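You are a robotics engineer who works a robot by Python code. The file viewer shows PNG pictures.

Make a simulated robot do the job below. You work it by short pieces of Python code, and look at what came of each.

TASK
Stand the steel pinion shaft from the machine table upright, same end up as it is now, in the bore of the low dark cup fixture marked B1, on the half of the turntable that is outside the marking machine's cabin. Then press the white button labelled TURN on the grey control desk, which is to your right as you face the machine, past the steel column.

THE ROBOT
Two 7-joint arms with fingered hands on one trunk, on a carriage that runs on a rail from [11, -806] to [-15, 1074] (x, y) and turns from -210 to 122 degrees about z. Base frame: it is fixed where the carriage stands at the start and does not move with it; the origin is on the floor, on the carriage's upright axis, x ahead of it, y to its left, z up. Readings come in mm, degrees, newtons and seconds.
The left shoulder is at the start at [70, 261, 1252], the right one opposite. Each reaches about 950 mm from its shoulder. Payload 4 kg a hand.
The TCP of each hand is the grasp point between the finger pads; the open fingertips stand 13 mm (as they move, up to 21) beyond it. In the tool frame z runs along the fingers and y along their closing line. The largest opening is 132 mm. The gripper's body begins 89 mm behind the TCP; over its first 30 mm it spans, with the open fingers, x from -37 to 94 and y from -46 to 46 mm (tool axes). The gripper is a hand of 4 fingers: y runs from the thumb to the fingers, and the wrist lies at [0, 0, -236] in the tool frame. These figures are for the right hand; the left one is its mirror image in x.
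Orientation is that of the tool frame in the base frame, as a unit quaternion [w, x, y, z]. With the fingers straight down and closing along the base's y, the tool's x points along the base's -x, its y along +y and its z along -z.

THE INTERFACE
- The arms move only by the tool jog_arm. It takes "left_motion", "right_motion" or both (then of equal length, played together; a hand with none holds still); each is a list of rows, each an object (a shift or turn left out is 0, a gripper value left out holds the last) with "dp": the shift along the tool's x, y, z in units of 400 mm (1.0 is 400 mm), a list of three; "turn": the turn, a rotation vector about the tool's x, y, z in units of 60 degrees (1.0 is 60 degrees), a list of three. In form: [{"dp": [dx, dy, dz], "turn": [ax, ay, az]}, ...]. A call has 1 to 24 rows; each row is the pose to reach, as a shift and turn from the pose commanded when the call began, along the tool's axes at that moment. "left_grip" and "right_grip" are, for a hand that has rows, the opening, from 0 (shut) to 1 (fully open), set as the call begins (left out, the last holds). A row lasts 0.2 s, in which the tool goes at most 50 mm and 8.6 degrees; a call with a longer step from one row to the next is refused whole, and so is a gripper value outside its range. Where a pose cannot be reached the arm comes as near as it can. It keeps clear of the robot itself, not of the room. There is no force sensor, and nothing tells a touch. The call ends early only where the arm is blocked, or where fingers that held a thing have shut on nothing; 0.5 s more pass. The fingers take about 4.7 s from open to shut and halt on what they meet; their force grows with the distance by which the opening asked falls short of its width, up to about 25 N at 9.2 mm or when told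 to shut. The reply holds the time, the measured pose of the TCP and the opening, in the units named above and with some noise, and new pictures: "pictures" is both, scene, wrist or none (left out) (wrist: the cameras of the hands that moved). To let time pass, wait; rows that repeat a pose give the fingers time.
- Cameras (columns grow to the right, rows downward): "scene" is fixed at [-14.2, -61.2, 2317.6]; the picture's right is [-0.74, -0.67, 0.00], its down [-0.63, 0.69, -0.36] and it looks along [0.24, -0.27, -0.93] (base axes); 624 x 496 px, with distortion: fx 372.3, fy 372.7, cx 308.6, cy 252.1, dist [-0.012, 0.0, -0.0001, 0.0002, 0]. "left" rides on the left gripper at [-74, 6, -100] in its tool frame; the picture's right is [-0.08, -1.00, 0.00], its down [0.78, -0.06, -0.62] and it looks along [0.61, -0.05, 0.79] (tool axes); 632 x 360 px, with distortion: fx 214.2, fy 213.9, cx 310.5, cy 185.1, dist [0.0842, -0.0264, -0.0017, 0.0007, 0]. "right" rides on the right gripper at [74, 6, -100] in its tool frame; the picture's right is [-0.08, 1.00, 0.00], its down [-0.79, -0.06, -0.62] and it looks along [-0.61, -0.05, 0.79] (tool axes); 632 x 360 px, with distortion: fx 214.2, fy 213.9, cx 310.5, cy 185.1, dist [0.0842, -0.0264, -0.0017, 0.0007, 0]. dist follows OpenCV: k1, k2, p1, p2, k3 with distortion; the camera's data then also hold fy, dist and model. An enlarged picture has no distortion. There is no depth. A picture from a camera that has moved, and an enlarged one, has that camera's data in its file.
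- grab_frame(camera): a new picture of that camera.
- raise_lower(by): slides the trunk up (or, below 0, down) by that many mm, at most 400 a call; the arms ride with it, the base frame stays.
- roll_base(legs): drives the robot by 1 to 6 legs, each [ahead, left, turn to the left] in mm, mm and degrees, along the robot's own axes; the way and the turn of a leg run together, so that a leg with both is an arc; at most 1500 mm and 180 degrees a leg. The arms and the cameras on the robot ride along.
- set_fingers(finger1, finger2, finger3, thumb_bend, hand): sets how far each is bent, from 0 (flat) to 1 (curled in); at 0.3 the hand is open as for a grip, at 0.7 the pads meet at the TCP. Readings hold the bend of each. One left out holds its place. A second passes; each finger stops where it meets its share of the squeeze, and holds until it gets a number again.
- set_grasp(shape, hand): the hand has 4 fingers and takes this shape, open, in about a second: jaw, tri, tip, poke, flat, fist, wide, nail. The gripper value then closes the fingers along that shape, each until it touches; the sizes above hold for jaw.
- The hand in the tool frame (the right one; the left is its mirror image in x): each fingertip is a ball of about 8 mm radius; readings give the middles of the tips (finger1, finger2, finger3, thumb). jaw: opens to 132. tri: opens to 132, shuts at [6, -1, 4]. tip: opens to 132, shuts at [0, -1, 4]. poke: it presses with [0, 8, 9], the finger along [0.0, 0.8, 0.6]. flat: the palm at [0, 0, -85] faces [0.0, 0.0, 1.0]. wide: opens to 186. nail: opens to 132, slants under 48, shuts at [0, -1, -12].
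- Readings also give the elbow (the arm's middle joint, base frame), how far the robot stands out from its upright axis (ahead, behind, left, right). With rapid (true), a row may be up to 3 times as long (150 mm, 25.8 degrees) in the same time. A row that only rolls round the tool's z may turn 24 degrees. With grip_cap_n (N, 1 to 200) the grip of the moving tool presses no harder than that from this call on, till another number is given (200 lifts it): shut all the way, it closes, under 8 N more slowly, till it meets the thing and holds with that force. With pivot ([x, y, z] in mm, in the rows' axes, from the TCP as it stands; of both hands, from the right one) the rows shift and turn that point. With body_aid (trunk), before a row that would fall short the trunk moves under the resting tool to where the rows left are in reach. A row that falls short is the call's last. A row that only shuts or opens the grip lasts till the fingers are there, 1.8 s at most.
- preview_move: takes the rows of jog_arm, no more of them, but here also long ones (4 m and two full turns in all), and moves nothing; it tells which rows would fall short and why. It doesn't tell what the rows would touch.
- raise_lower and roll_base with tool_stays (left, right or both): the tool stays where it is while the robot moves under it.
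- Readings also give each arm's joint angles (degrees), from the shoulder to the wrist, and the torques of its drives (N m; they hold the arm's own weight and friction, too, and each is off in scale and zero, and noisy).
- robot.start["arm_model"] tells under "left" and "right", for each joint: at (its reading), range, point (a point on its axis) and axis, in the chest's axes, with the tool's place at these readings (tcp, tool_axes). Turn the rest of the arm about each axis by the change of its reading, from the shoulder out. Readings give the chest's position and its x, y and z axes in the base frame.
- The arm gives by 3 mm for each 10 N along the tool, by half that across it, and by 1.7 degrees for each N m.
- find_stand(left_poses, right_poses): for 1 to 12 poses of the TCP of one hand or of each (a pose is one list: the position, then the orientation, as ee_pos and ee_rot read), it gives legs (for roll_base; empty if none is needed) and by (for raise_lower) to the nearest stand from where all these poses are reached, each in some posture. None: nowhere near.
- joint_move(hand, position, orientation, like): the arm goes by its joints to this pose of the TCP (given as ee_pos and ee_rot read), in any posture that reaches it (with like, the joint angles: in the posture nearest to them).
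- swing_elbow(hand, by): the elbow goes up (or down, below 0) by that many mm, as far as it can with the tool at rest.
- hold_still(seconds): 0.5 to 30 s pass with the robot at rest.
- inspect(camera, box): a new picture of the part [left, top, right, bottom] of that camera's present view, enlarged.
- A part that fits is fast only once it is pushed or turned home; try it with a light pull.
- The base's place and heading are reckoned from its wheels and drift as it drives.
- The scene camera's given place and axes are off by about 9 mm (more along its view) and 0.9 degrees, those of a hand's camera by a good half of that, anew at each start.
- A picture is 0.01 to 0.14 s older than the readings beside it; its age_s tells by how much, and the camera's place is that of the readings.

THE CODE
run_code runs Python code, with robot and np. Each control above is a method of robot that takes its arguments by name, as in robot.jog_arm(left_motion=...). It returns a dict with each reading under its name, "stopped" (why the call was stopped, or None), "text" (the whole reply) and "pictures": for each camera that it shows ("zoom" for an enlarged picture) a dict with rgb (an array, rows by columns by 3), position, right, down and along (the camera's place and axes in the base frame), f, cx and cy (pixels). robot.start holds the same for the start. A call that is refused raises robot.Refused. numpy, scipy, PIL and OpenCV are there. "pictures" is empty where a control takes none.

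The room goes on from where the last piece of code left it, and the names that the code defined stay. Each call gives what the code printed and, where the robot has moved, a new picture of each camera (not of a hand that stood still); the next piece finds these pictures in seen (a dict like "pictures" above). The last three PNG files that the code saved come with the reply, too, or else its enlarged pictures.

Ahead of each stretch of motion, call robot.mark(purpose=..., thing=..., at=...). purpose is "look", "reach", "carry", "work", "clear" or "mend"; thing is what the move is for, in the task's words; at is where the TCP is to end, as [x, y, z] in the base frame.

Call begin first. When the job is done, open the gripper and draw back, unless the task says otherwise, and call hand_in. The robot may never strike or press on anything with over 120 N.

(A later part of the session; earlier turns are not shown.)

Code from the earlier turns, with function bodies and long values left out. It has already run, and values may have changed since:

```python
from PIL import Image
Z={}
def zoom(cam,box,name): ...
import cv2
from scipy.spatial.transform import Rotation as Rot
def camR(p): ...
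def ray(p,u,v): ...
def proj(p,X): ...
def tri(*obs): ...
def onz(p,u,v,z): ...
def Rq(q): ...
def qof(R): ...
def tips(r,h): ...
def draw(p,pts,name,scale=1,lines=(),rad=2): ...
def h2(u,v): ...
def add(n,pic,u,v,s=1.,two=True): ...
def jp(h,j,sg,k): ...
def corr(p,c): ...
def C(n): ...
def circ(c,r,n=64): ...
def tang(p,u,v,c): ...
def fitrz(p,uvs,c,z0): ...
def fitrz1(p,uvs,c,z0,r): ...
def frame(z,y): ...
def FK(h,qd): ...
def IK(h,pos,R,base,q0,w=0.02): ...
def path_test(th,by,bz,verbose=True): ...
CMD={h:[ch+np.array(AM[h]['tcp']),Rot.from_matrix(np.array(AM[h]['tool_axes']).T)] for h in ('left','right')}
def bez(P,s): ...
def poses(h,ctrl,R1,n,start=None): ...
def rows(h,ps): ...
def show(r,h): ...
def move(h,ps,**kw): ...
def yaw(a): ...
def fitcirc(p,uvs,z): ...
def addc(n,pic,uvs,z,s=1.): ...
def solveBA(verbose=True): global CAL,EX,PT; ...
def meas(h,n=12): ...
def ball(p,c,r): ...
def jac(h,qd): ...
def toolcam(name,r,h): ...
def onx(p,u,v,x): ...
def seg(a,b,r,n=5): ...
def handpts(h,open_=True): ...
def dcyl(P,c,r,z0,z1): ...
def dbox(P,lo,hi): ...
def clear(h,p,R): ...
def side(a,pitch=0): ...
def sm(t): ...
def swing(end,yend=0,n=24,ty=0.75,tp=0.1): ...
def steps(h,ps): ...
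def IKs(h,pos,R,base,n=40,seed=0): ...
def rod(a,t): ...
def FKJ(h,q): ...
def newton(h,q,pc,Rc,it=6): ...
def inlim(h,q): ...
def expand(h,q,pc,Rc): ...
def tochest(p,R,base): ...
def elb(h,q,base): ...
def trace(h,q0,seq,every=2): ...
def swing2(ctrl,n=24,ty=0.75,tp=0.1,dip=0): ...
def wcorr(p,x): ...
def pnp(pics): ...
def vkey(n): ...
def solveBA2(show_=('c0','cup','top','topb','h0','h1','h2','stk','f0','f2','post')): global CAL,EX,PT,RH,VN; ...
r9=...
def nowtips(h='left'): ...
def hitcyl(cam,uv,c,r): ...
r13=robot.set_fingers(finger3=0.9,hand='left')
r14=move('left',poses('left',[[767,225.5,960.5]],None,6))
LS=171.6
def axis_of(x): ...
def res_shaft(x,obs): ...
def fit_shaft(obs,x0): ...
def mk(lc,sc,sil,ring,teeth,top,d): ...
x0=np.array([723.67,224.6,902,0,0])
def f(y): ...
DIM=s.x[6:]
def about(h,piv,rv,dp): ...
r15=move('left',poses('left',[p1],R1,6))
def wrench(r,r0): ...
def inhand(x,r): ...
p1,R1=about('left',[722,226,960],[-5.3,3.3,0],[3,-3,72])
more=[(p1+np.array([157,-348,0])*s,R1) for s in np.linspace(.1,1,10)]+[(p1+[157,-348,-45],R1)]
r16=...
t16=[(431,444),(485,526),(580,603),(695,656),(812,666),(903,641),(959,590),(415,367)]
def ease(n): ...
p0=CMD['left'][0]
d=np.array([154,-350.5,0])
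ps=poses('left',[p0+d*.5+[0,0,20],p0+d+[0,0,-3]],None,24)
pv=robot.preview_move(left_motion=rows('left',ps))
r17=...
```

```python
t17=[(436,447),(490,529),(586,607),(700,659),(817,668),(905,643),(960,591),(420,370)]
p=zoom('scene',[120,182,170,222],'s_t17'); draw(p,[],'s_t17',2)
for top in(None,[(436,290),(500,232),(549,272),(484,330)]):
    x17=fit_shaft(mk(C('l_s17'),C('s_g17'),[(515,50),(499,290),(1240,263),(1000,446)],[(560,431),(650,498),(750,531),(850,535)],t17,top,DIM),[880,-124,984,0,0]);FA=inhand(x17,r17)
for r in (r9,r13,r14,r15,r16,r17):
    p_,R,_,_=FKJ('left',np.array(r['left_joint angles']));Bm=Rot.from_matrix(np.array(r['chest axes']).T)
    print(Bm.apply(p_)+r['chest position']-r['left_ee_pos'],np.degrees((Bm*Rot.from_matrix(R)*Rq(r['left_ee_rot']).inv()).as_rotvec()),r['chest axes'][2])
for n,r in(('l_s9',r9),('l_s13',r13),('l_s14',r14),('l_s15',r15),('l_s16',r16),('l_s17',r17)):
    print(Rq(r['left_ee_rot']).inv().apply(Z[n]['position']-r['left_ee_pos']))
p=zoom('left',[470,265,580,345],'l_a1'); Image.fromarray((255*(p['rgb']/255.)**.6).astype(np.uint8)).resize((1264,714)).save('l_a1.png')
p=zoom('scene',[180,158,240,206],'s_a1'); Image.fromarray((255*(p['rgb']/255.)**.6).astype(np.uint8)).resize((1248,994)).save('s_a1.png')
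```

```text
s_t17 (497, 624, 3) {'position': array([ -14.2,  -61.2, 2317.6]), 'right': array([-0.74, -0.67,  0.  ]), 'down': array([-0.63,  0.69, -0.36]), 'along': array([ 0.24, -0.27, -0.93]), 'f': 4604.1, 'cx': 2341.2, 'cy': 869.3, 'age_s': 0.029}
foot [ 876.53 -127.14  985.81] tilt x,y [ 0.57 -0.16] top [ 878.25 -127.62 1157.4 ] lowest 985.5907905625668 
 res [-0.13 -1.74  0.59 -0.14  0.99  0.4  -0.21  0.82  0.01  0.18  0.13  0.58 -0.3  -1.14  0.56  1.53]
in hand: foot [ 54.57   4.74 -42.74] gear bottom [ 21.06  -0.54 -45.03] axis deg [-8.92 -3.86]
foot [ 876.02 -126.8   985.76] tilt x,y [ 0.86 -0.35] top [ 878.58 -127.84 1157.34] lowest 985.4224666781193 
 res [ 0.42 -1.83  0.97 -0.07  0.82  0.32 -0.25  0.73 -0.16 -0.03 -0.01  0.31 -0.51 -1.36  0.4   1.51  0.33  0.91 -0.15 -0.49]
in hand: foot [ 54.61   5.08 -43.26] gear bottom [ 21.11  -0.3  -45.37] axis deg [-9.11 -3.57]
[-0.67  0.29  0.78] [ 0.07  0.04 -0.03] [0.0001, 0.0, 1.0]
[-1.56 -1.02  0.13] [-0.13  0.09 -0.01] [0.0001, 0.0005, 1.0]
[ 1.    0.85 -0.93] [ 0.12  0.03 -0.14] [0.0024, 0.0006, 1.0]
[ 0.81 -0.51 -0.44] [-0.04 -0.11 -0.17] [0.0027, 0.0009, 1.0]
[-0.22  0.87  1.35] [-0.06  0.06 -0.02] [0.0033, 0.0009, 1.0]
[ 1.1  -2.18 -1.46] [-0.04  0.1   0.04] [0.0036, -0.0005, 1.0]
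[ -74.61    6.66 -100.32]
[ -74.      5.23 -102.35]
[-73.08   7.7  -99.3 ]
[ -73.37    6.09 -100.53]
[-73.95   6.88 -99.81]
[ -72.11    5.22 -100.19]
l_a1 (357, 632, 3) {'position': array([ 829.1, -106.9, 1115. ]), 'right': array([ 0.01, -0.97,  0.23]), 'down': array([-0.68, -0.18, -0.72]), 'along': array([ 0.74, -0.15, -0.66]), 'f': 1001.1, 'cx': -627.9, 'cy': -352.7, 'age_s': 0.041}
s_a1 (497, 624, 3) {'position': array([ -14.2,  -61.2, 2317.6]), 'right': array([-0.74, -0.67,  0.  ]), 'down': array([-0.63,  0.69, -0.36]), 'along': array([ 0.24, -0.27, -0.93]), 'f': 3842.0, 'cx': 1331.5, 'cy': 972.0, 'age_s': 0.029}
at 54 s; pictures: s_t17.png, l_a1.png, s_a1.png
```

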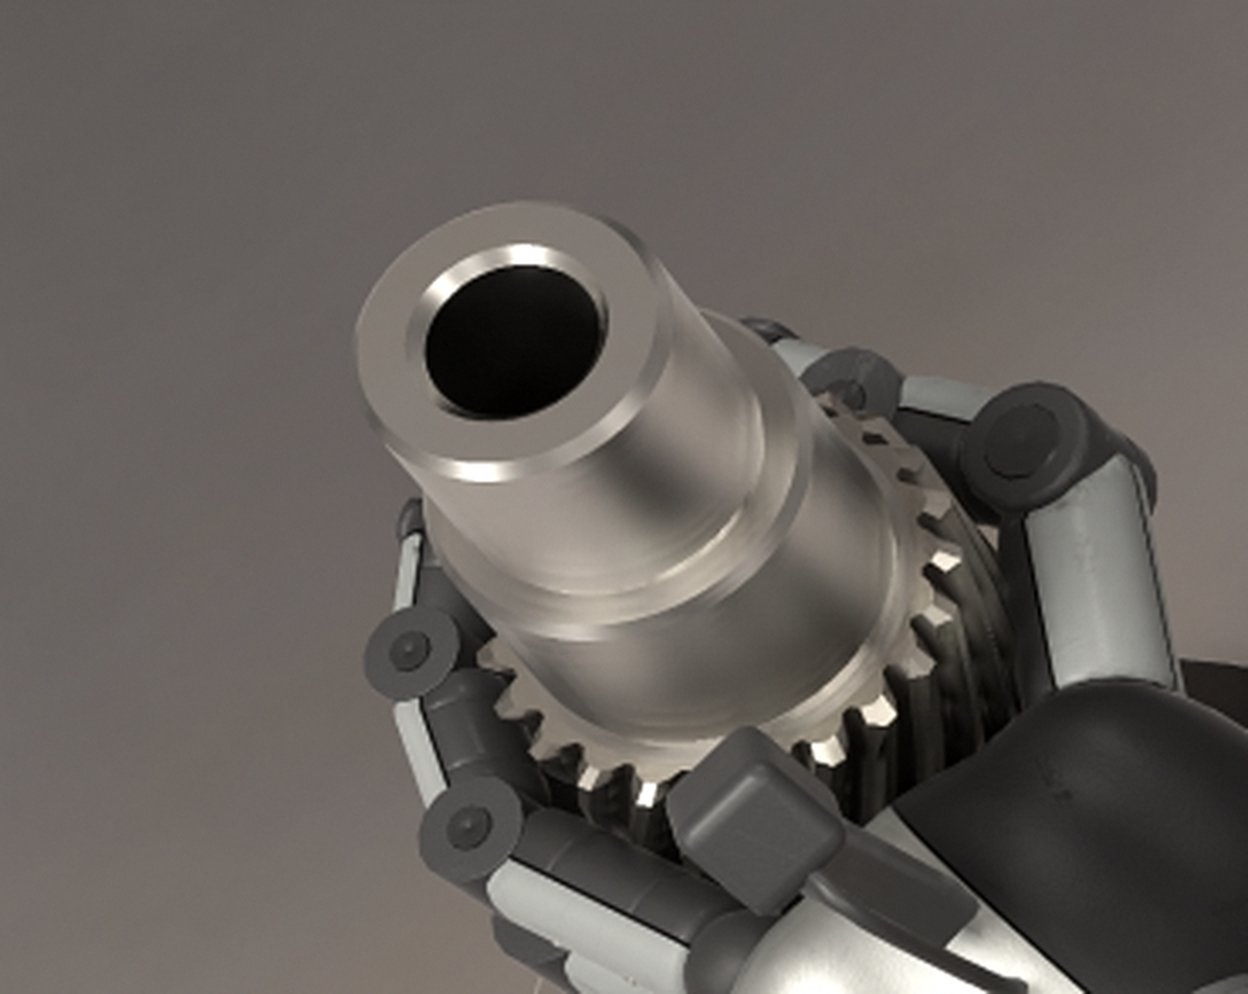

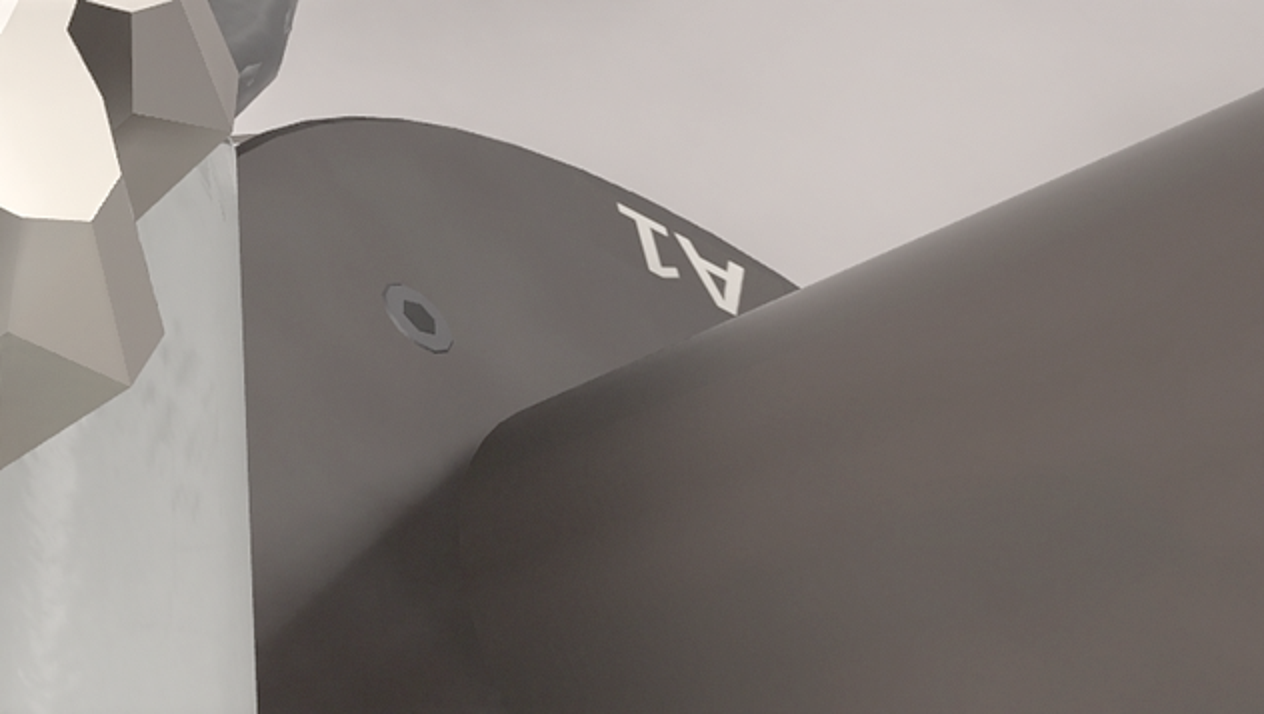

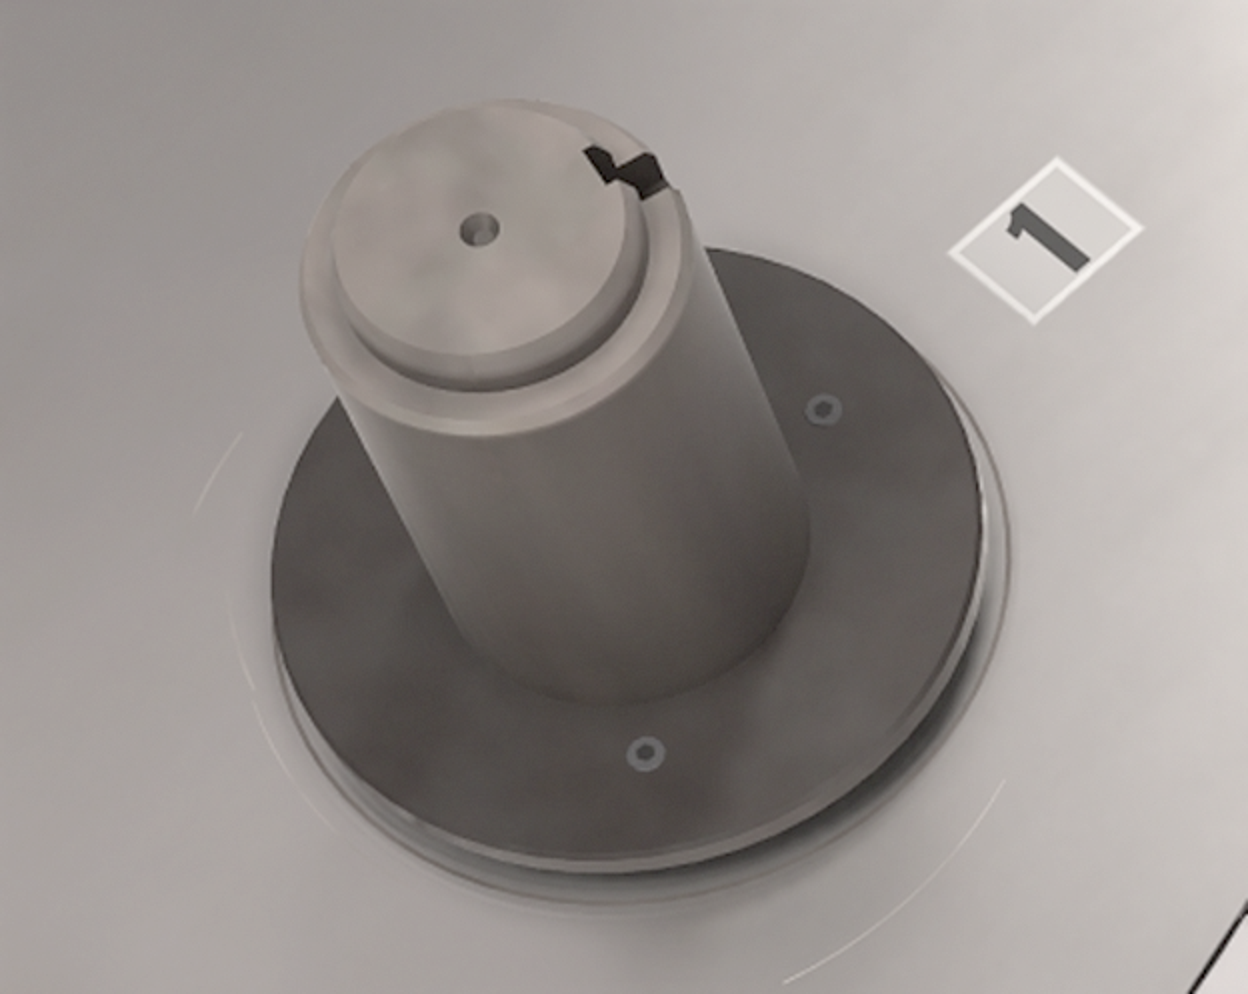

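```python
p1,R1=about('left',[876.3,-126.9,985.7],[-0.3,-0.7,0],[5.4,2.1,-17])
p0=CMD['left'][0]
r18=move('left',poses('left',[[p1[0],p1[1],p0[2]-4],p1],R1,6))
p=zoom('scene',[122,185,172,225],'s_t18'); draw(p,[],'s_t18',2)
p=zoom('left',[60,30,570,360],'l_s18'); draw(p,[],'l_s18',2)
def track(a,b,uvs,win=21):
    A=cv2.cvtColor(Z[a]['rgb'],cv2.COLOR_RGB2GRAY);Bq=cv2.cvtColor(Z[b]['rgb'],cv2.COLOR_RGB2GRAY)
    P=np.array([h2(*u) for u in uvs],np.float32)[:,None];Q,_,_=cv2.calcOpticalFlowPyrLK(A,Bq,P,None,winSize=(win,win),maxLevel=2)
    return (Q-P)[:,0]*2
print(track('l_s17','l_s18',t17))
S17=([(515,50),(499,290),(1240,263),(1000,446)],[(560,431),(650,498),(750,531),(850,535)],t17)
x18=fit_shaft(mk(C('l_s18'),None,*S17,None,DIM),[880,-124,970,0,0]);inhand(x18,r18)
def darkhole(n):
    g=cv2.GaussianBlur(Z[n]['rgb'].mean(2),(0,0),1);m=(g<22).astype(np.uint8)
    k,lab,stt,cen=cv2.connectedComponentsWithStats(m);best=None
    for i in range(1,k):
        w,h,a=stt[i,2:5]
        if a>1500 and a/(w*h)>.7:best=cen[i]
    return best
for n,x in(('s_shaft7',x0),('s_t17',x17),('s_t18',x18)):
    uv=darkhole(n);print(n,uv,onz(C(n),*uv,x[2]+LS-2))
```

```text
t 55.1 stopped None
  left ee_pos [928.7, -123.5, 1017.9]
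  left ee_rot [0.68, -0.055, 0.729, -0.06]
  left width 38.7
  left bend [0.66, 0.62, 0.79, 0.56]
  left fingertips [[-22.8, 15.5, 5.3], [0.4, 20.2, 5.6], [22.5, -6.0, -7.1], [0.6, -33.8, 4.1]]
  left joint angles [30.7, 78.3, -60.3, 97.4, -16.8, -78.7, -143.8]
  left joint torques [22.95, 28.07, 18.87, -0.32, -5.79, -2.91, 0.01]
  left elbow [607.4, 189.4, 1139.9]
  cmd [ 930.17 -121.7  1019.29] tool z [99.76 -1.27 -6.84] base [-1.8, -1.1, -60.1] [5.5, -2.5, 1216.9]
s_t18 (497, 624, 3) {'position': array([ -14.2,  -61.2, 2317.6]), 'right': array([-0.74, -0.67,  0.  ]), 'down': array([-0.63,  0.69, -0.36]), 'along': array([ 0.24, -0.27, -0.93]), 'f': 4604.1, 'cx': 2315.8, 'cy': 831.7, 'age_s': 0.044}
l_s18 (357, 632, 3) {'position': array([ 834.9, -103. , 1097.1]), 'right': array([ 0.01, -0.97,  0.24]), 'down': array([-0.67, -0.18, -0.72]), 'along': array([ 0.74, -0.16, -0.65]), 'f': 240.6, 'cx': 311.7, 'cy': 167.9, 'age_s': 0.023}
[[-0.01 -0.03]
 [ 0.03  0.01]
 [-0.07 -0.25]
 [-0.16 -0.15]
 [-0.12 -0.23]
 [-0.05 -0.08]
 [-0.02  0.14]
 [ 0.15  0.12]]
foot [ 883.51 -124.52  968.55] tilt x,y [0.04 0.38] top [ 883.62 -123.39 1140.15] lowest 968.413639937961 
 res [-0.13 -1.74  0.59 -0.14  0.99  0.4  -0.21  0.82  0.01  0.18  0.13  0.58 -0.3  -1.14  0.56  1.53]
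in hand: foot [ 51.89   6.93 -41.69] gear bottom [ 18.38   1.64 -44.  ] axis deg [-8.96 -3.89]
s_shaft7 [146.64 185.49] [ 723.45  224.75 1071.6 ]
s_t17 [255.37 172.26] [ 878.46 -126.73 1155.36]
s_t18 [237.22 163.31] [ 882.39 -123.36 1138.15]
at 55 s; pictures: scene, left, s_t18.png, l_s18.png
```

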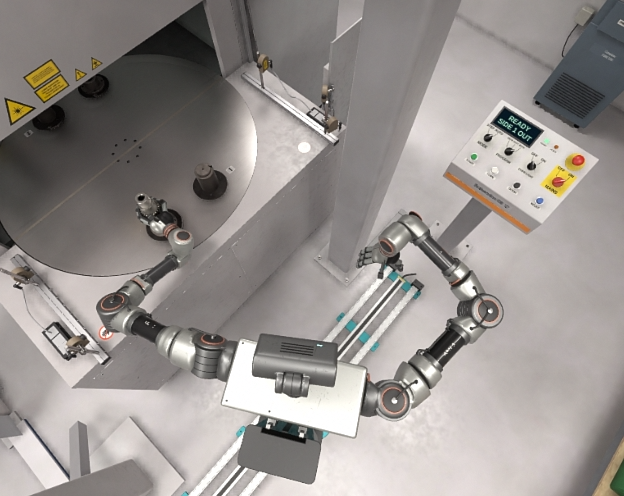

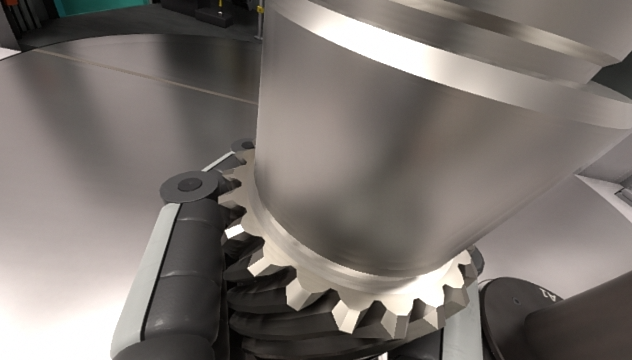

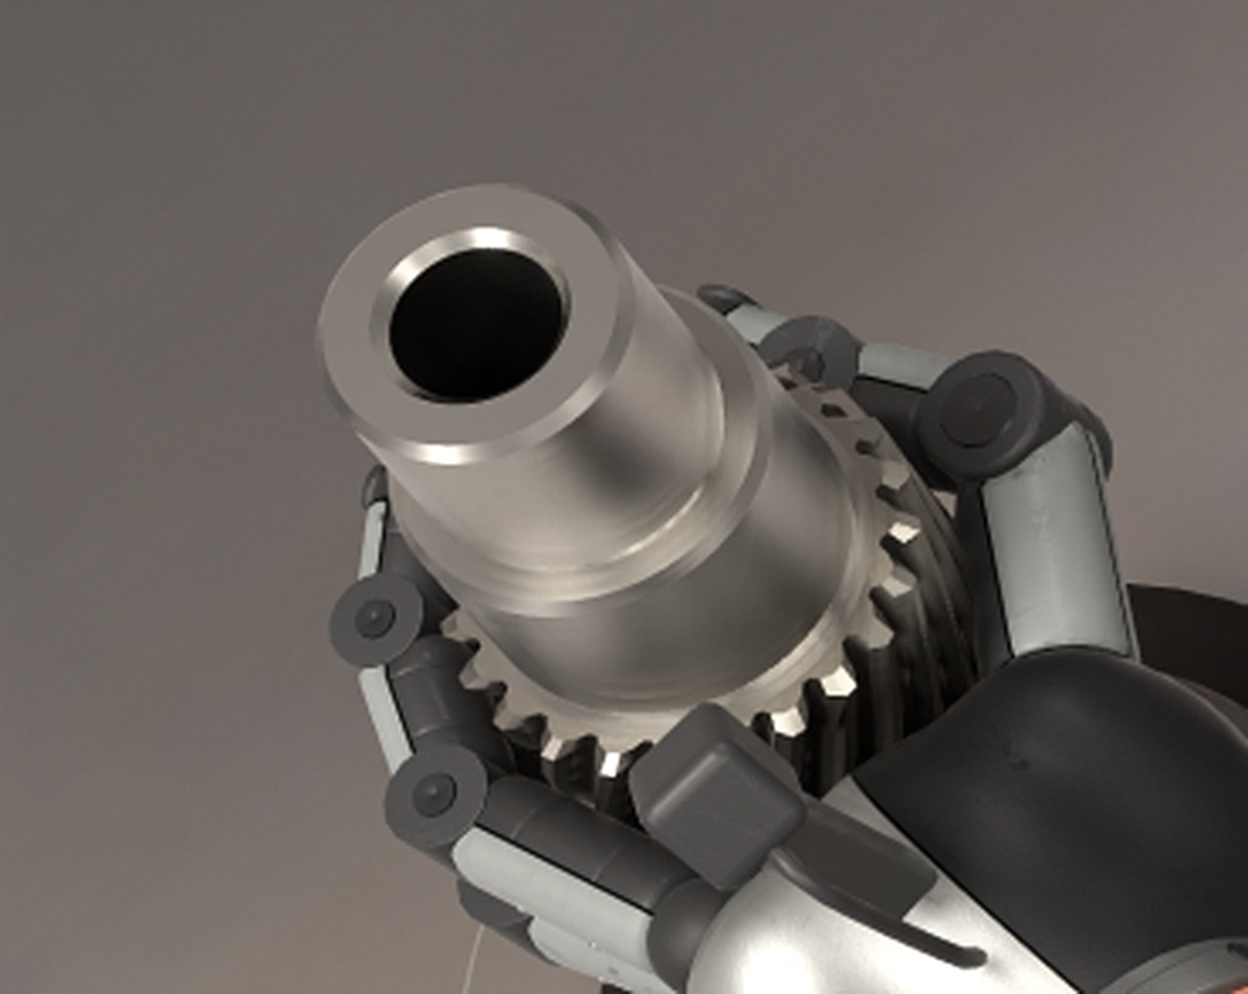

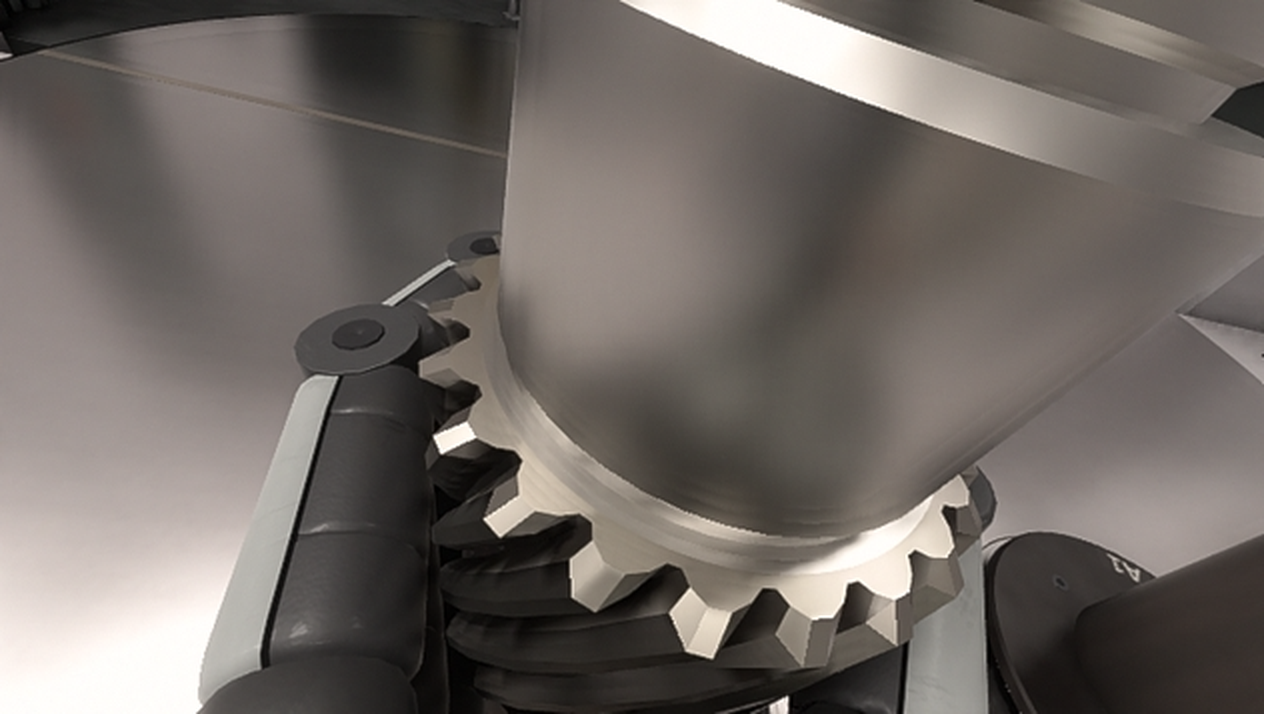

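```python
p0=CMD['left'][0]
r19=move('left',poses('left',[p0+[-0.5,-0.3,-18]],None,7))
p=zoom('scene',[122,185,172,225],'s_t19'); draw(p,[],'s_t19',2)
p=zoom('left',[60,30,570,360],'l_s19'); draw(p,[],'l_s19',2)
print(track('l_s17','l_s19',t17))
x19=fit_shaft(mk(C('l_s19'),None,*S17,None,DIM),[880,-124,970,0,0])
uv=darkhole('s_t19');print(onz(C('s_t19'),*uv,x19[2]+LS-2));wrench(r19,r18)
```

```text
t 56.9 stopped None
  left ee_pos [928.1, -124.3, 1001.8]
  left ee_rot [0.679, -0.056, 0.73, -0.06]
  left width 38.7
  left bend [0.66, 0.62, 0.79, 0.56]
  left fingertips [[-22.8, 15.5, 5.3], [0.4, 20.2, 5.6], [22.5, -6.0, -7.1], [0.6, -33.8, 4.1]]
  left joint angles [29.8, 76.9, -60.9, 95.7, -17.9, -78.4, -142.3]
  left joint torques [22.73, 28.63, 18.46, -1.04, -5.32, -3.06, -0.07]
  left elbow [603.1, 190.9, 1129.1]
  cmd [ 929.67 -122.   1001.29] tool z [99.74 -1.15 -7.13] base [-1.8, -1.1, -60.1] [5.2, -2.4, 1217.0]
s_t19 (497, 624, 3) {'position': array([ -14.2,  -61.2, 2317.6]), 'right': array([-0.74, -0.67,  0.  ]), 'down': array([-0.63,  0.69, -0.36]), 'along': array([ 0.24, -0.27, -0.93]), 'f': 4604.1, 'cx': 2315.8, 'cy': 831.7, 'age_s': 0.046}
l_s19 (357, 632, 3) {'position': array([ 833.7, -103.8, 1079.4]), 'right': array([ 0.01, -0.97,  0.24]), 'down': array([-0.67, -0.18, -0.72]), 'along': array([ 0.74, -0.16, -0.65]), 'f': 240.6, 'cx': 311.7, 'cy': 167.9, 'age_s': 0.025}
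[[ 0.26 -2.65]
 [-0.13 -2.88]
 [ 0.05 -2.92]
 [-0.12 -2.66]
 [ 0.12 -1.81]
 [ 0.07 -1.75]
 [-0.03 -1.38]
 [ 0.76 -1.54]]
foot [ 881.89 -125.45  950.72] tilt x,y [0.23 0.44] top [ 882.57 -124.13 1122.31] lowest 950.5332151311339 
 res [-0.13 -1.74  0.59 -0.14  0.99  0.4  -0.21  0.82  0.01  0.18  0.13  0.58 -0.3  -1.14  0.56  1.53]
[ 882.77 -123.73 1120.32]
wrench [ 1.39  0.85 -0.29] [0.14 0.22 0.08]
at 57 s; pictures: scene, left, s_t19.png, l_s19.png
```

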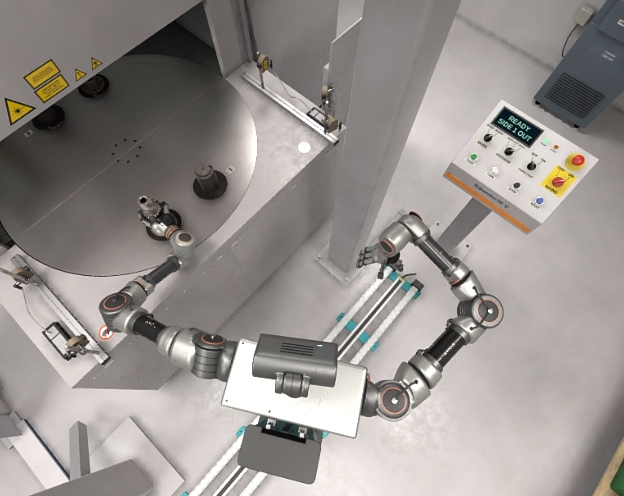

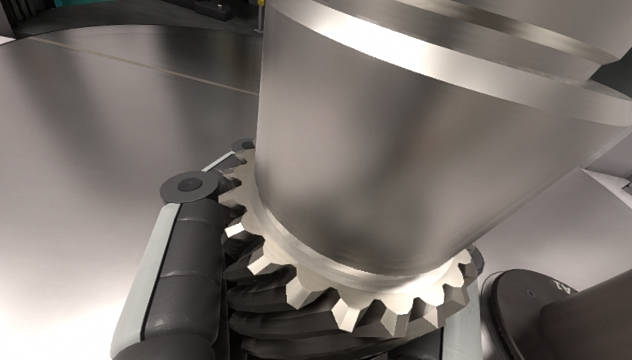

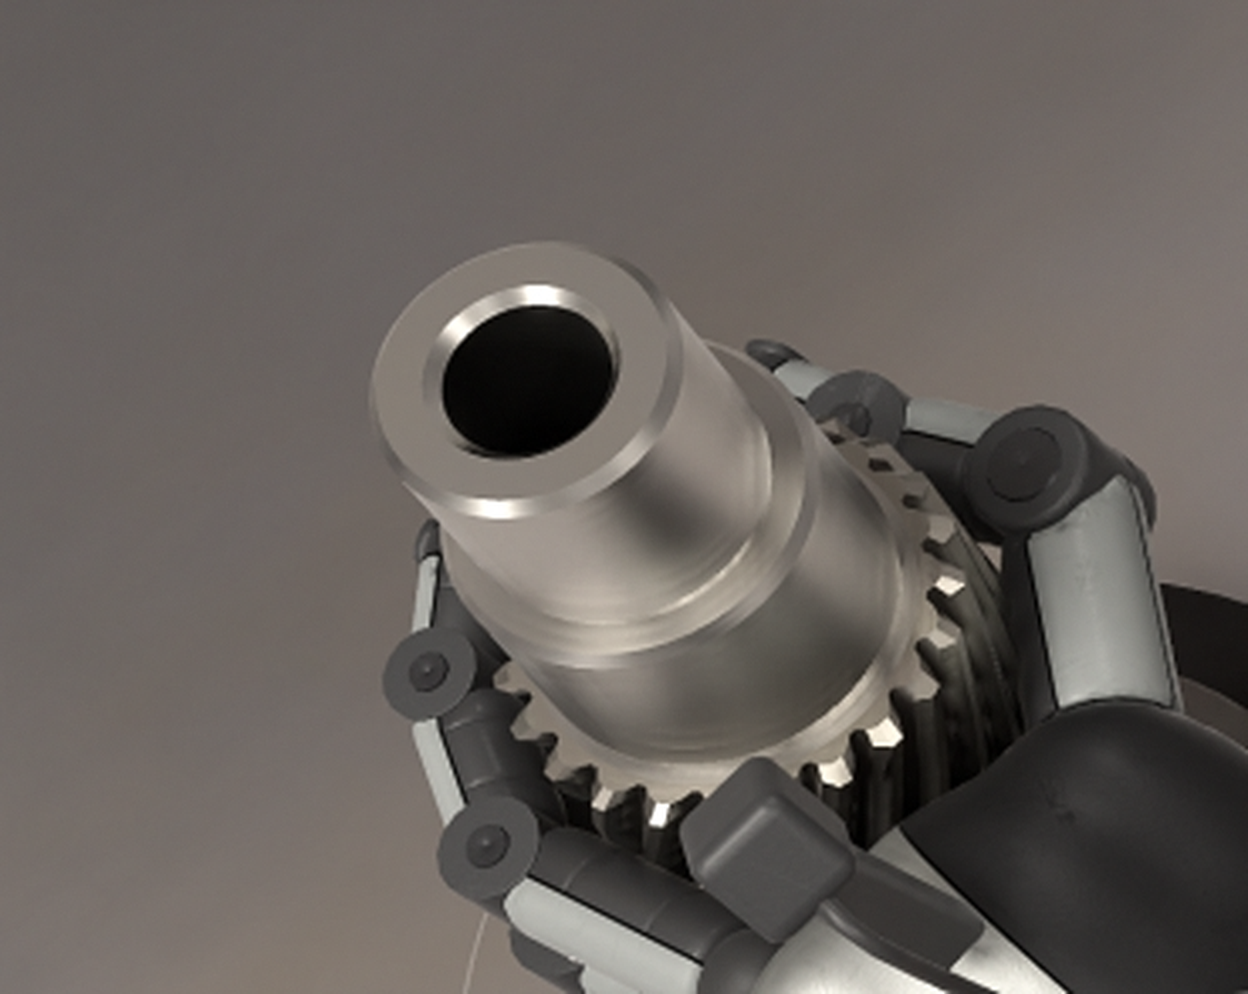

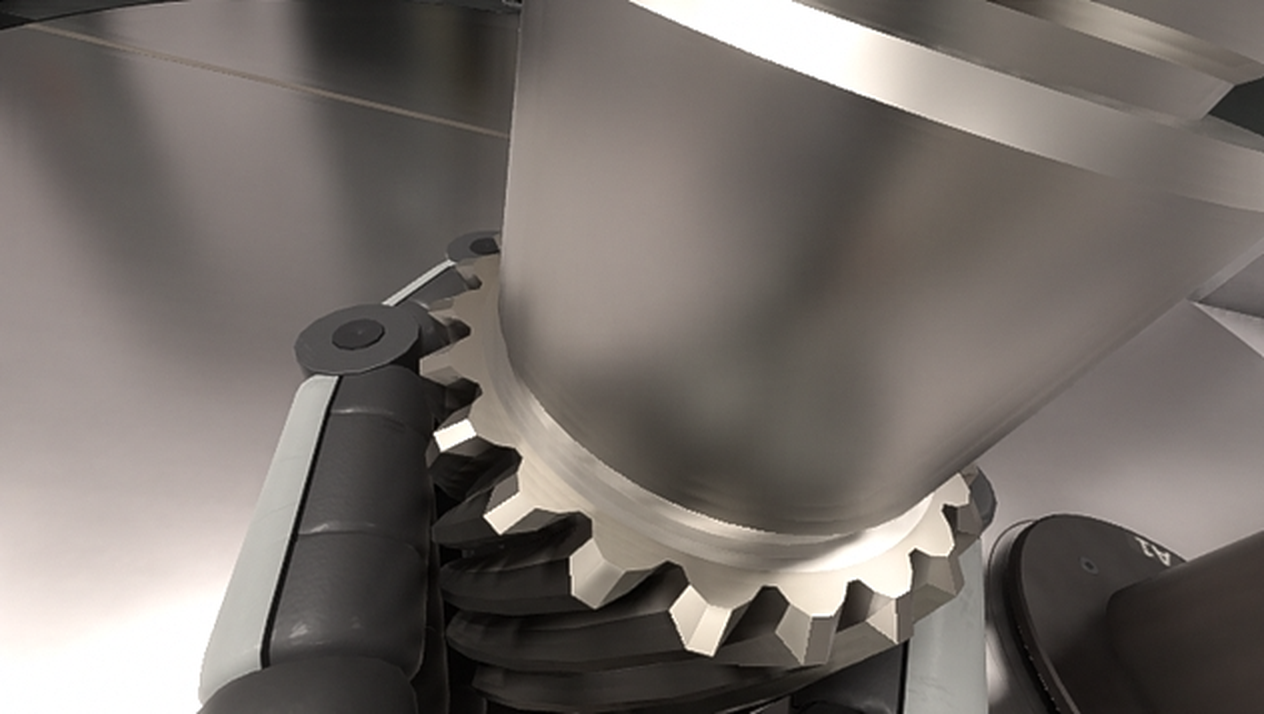

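```python
r20=robot.set_fingers(finger3=0.52,hand='left');show(r20,'left');wrench(r20,r18)
p=zoom('scene',[122,185,182,233],'s_t20'); draw(p,[],'s_t20',2)
p=zoom('left',[60,30,570,360],'l_s20'); draw(p,[],'l_s20',2)
uv=darkhole('s_t20');print(tang(C('s_t20'),*uv,PT['cup']))
```

```text
t 58.3 stopped None
  left ee_pos [927.8, -120.4, 1009.4]
  left ee_rot [0.684, -0.057, 0.725, -0.057]
  left width 38.6
  left bend [0.66, 0.61, 0.53, 0.55]
  left fingertips [[-22.8, 15.5, 5.3], [0.3, 21.8, 5.1], [22.6, 36.5, 3.8], [0.6, -33.8, 4.1]]
  left joint angles [29.9, 77.2, -60.7, 95.5, -18.1, -78.5, -142.7]
  left joint torques [12.11, 15.57, 8.07, 0.73, -0.89, 0.29, -0.02]
  left elbow [603.3, 189.8, 1130.1]
  cmd [ 929.67 -122.   1001.29] tool z [99.83 -0.47 -5.78] base [-1.8, -1.1, -60.1] [1.2, 0.7, 1217.1]
wrench [  2.12  -7.51 -25.61] [ 0.23 -0.12  1.24]
s_t20 (497, 624, 3) {'position': array([ -14.2,  -61.2, 2317.6]), 'right': array([-0.74, -0.67,  0.  ]), 'down': array([-0.63,  0.69, -0.36]), 'along': array([ 0.24, -0.27, -0.93]), 'f': 3842.0, 'cx': 1932.4, 'cy': 694.0, 'age_s': 0.031}
l_s20 (357, 632, 3) {'position': array([ 831.6, -101.2, 1086.7]), 'right': array([ 0.01, -0.97,  0.23]), 'down': array([-0.66, -0.18, -0.73]), 'along': array([ 0.75, -0.15, -0.64]), 'f': 240.6, 'cx': 311.7, 'cy': 167.9, 'age_s': 0.043}
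(7.0, 1104.8)
at 58 s; pictures: scene, right, left, s_t20.png, l_s20.png
```

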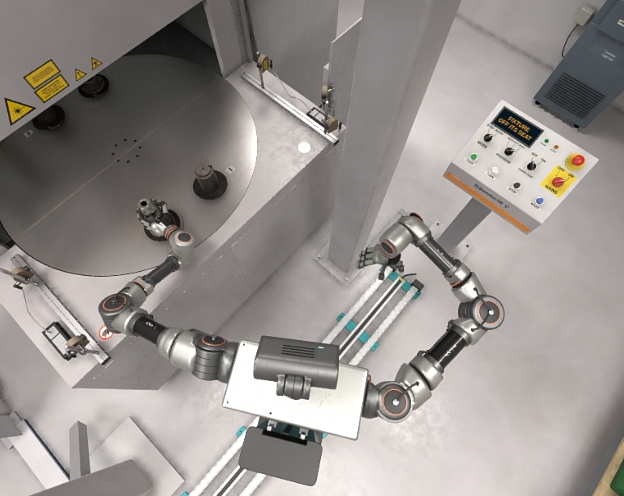

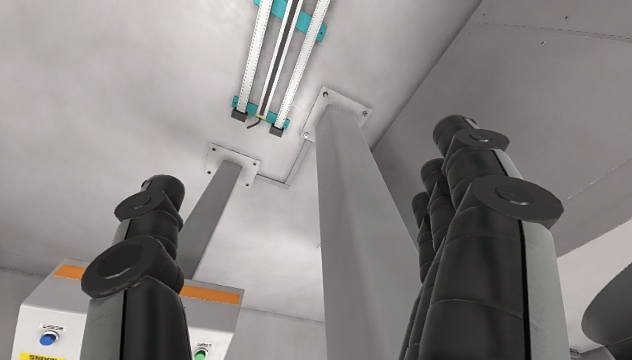

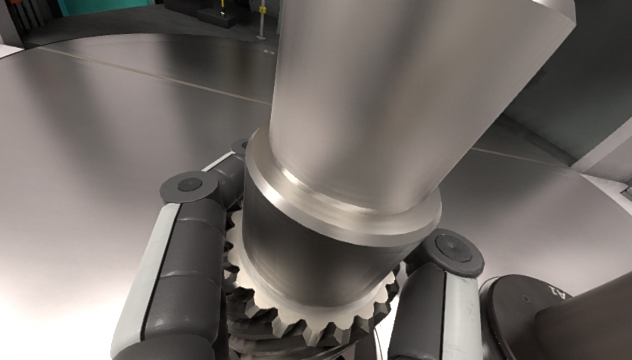

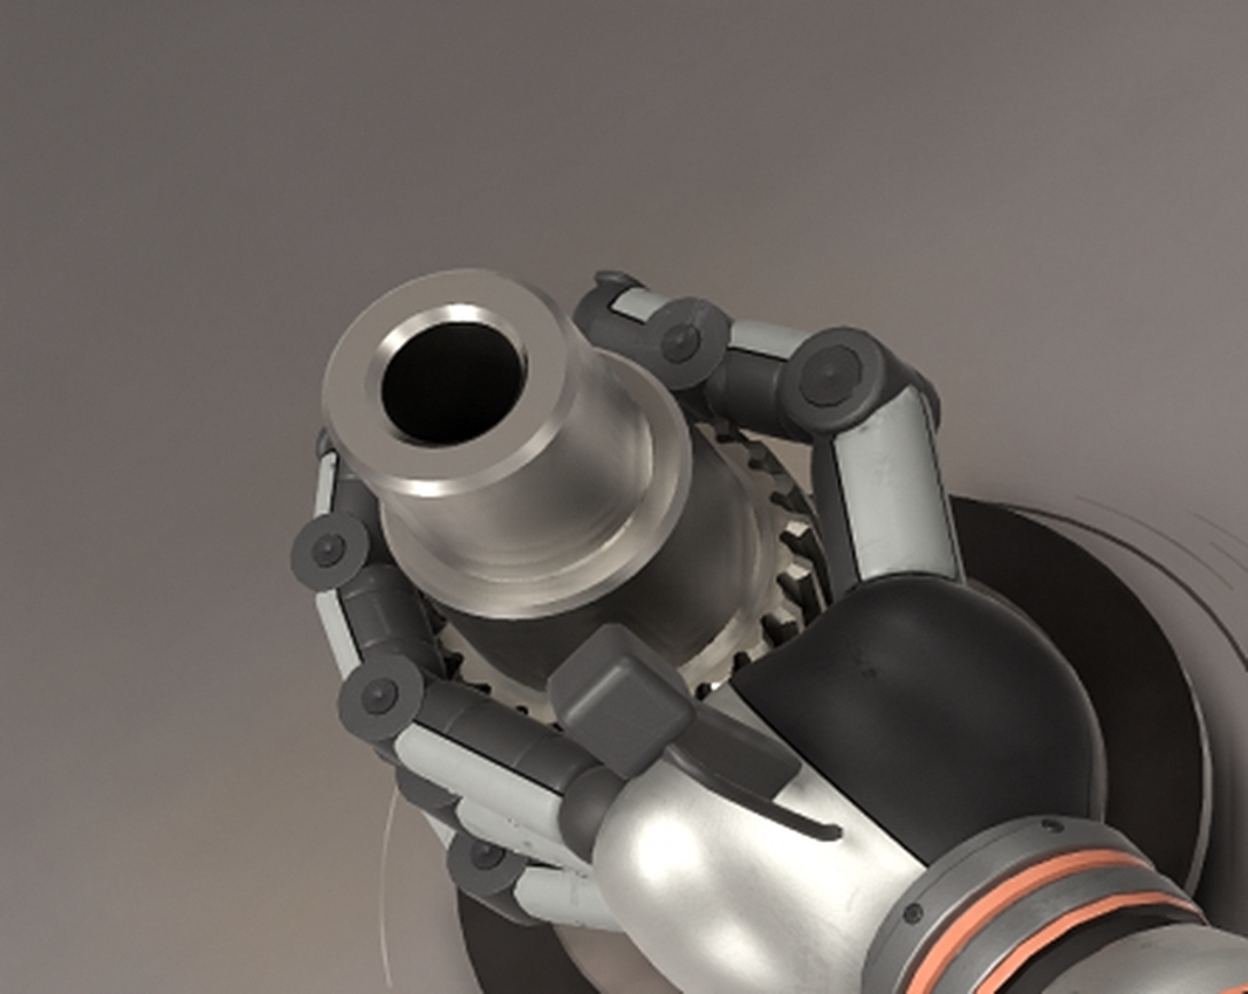

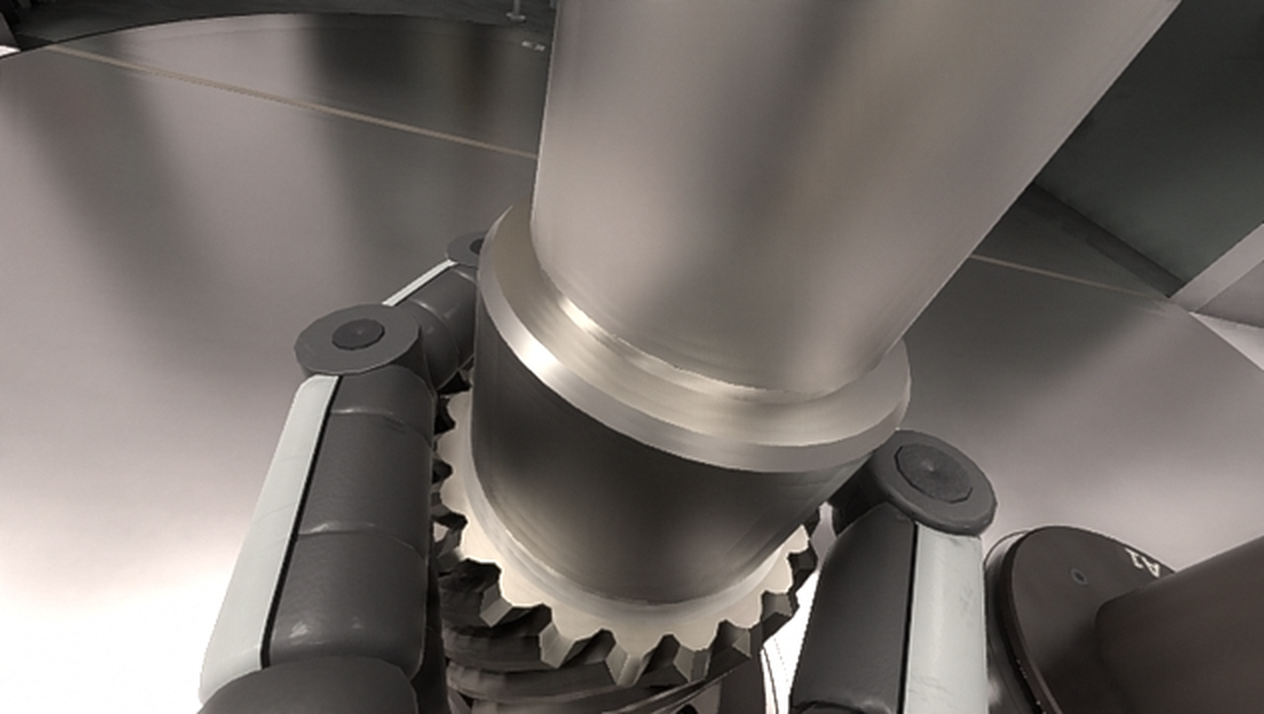

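```python
p=zoom('scene',[480,100,570,170],'s_disp20'); draw(p,[],'s_disp20',1)
p=zoom('scene',[105,175,195,247],'s_g20'); draw(p,[],'s_g20',2)
a=Z['s_g17']['rgb'].mean(2);b=Z['s_g20']['rgb'].mean(2)
Image.fromarray((255*(np.dstack([a,b,b])/255)**.7).astype(np.uint8)).resize((1248,994)).save('diff.png')
```

```text
s_disp20 (497, 624, 3) {'position': array([ -14.2,  -61.2, 2317.6]), 'right': array([-0.74, -0.67,  0.  ]), 'down': array([-0.63,  0.69, -0.36]), 'along': array([ 0.24, -0.27, -0.93]), 'f': 2539.2, 'cx': -1172.5, 'cy': 1050.7, 'age_s': 0.031}
s_g20 (497, 624, 3) {'position': array([ -14.2,  -61.2, 2317.6]), 'right': array([-0.74, -0.67,  0.  ]), 'down': array([-0.63,  0.69, -0.36]), 'along': array([ 0.24, -0.27, -0.93]), 'f': 2558.4, 'cx': 1405.4, 'cy': 531.6, 'age_s': 0.031}
at 58 s; pictures: s_disp20.png, s_g20.png, diff.png
```

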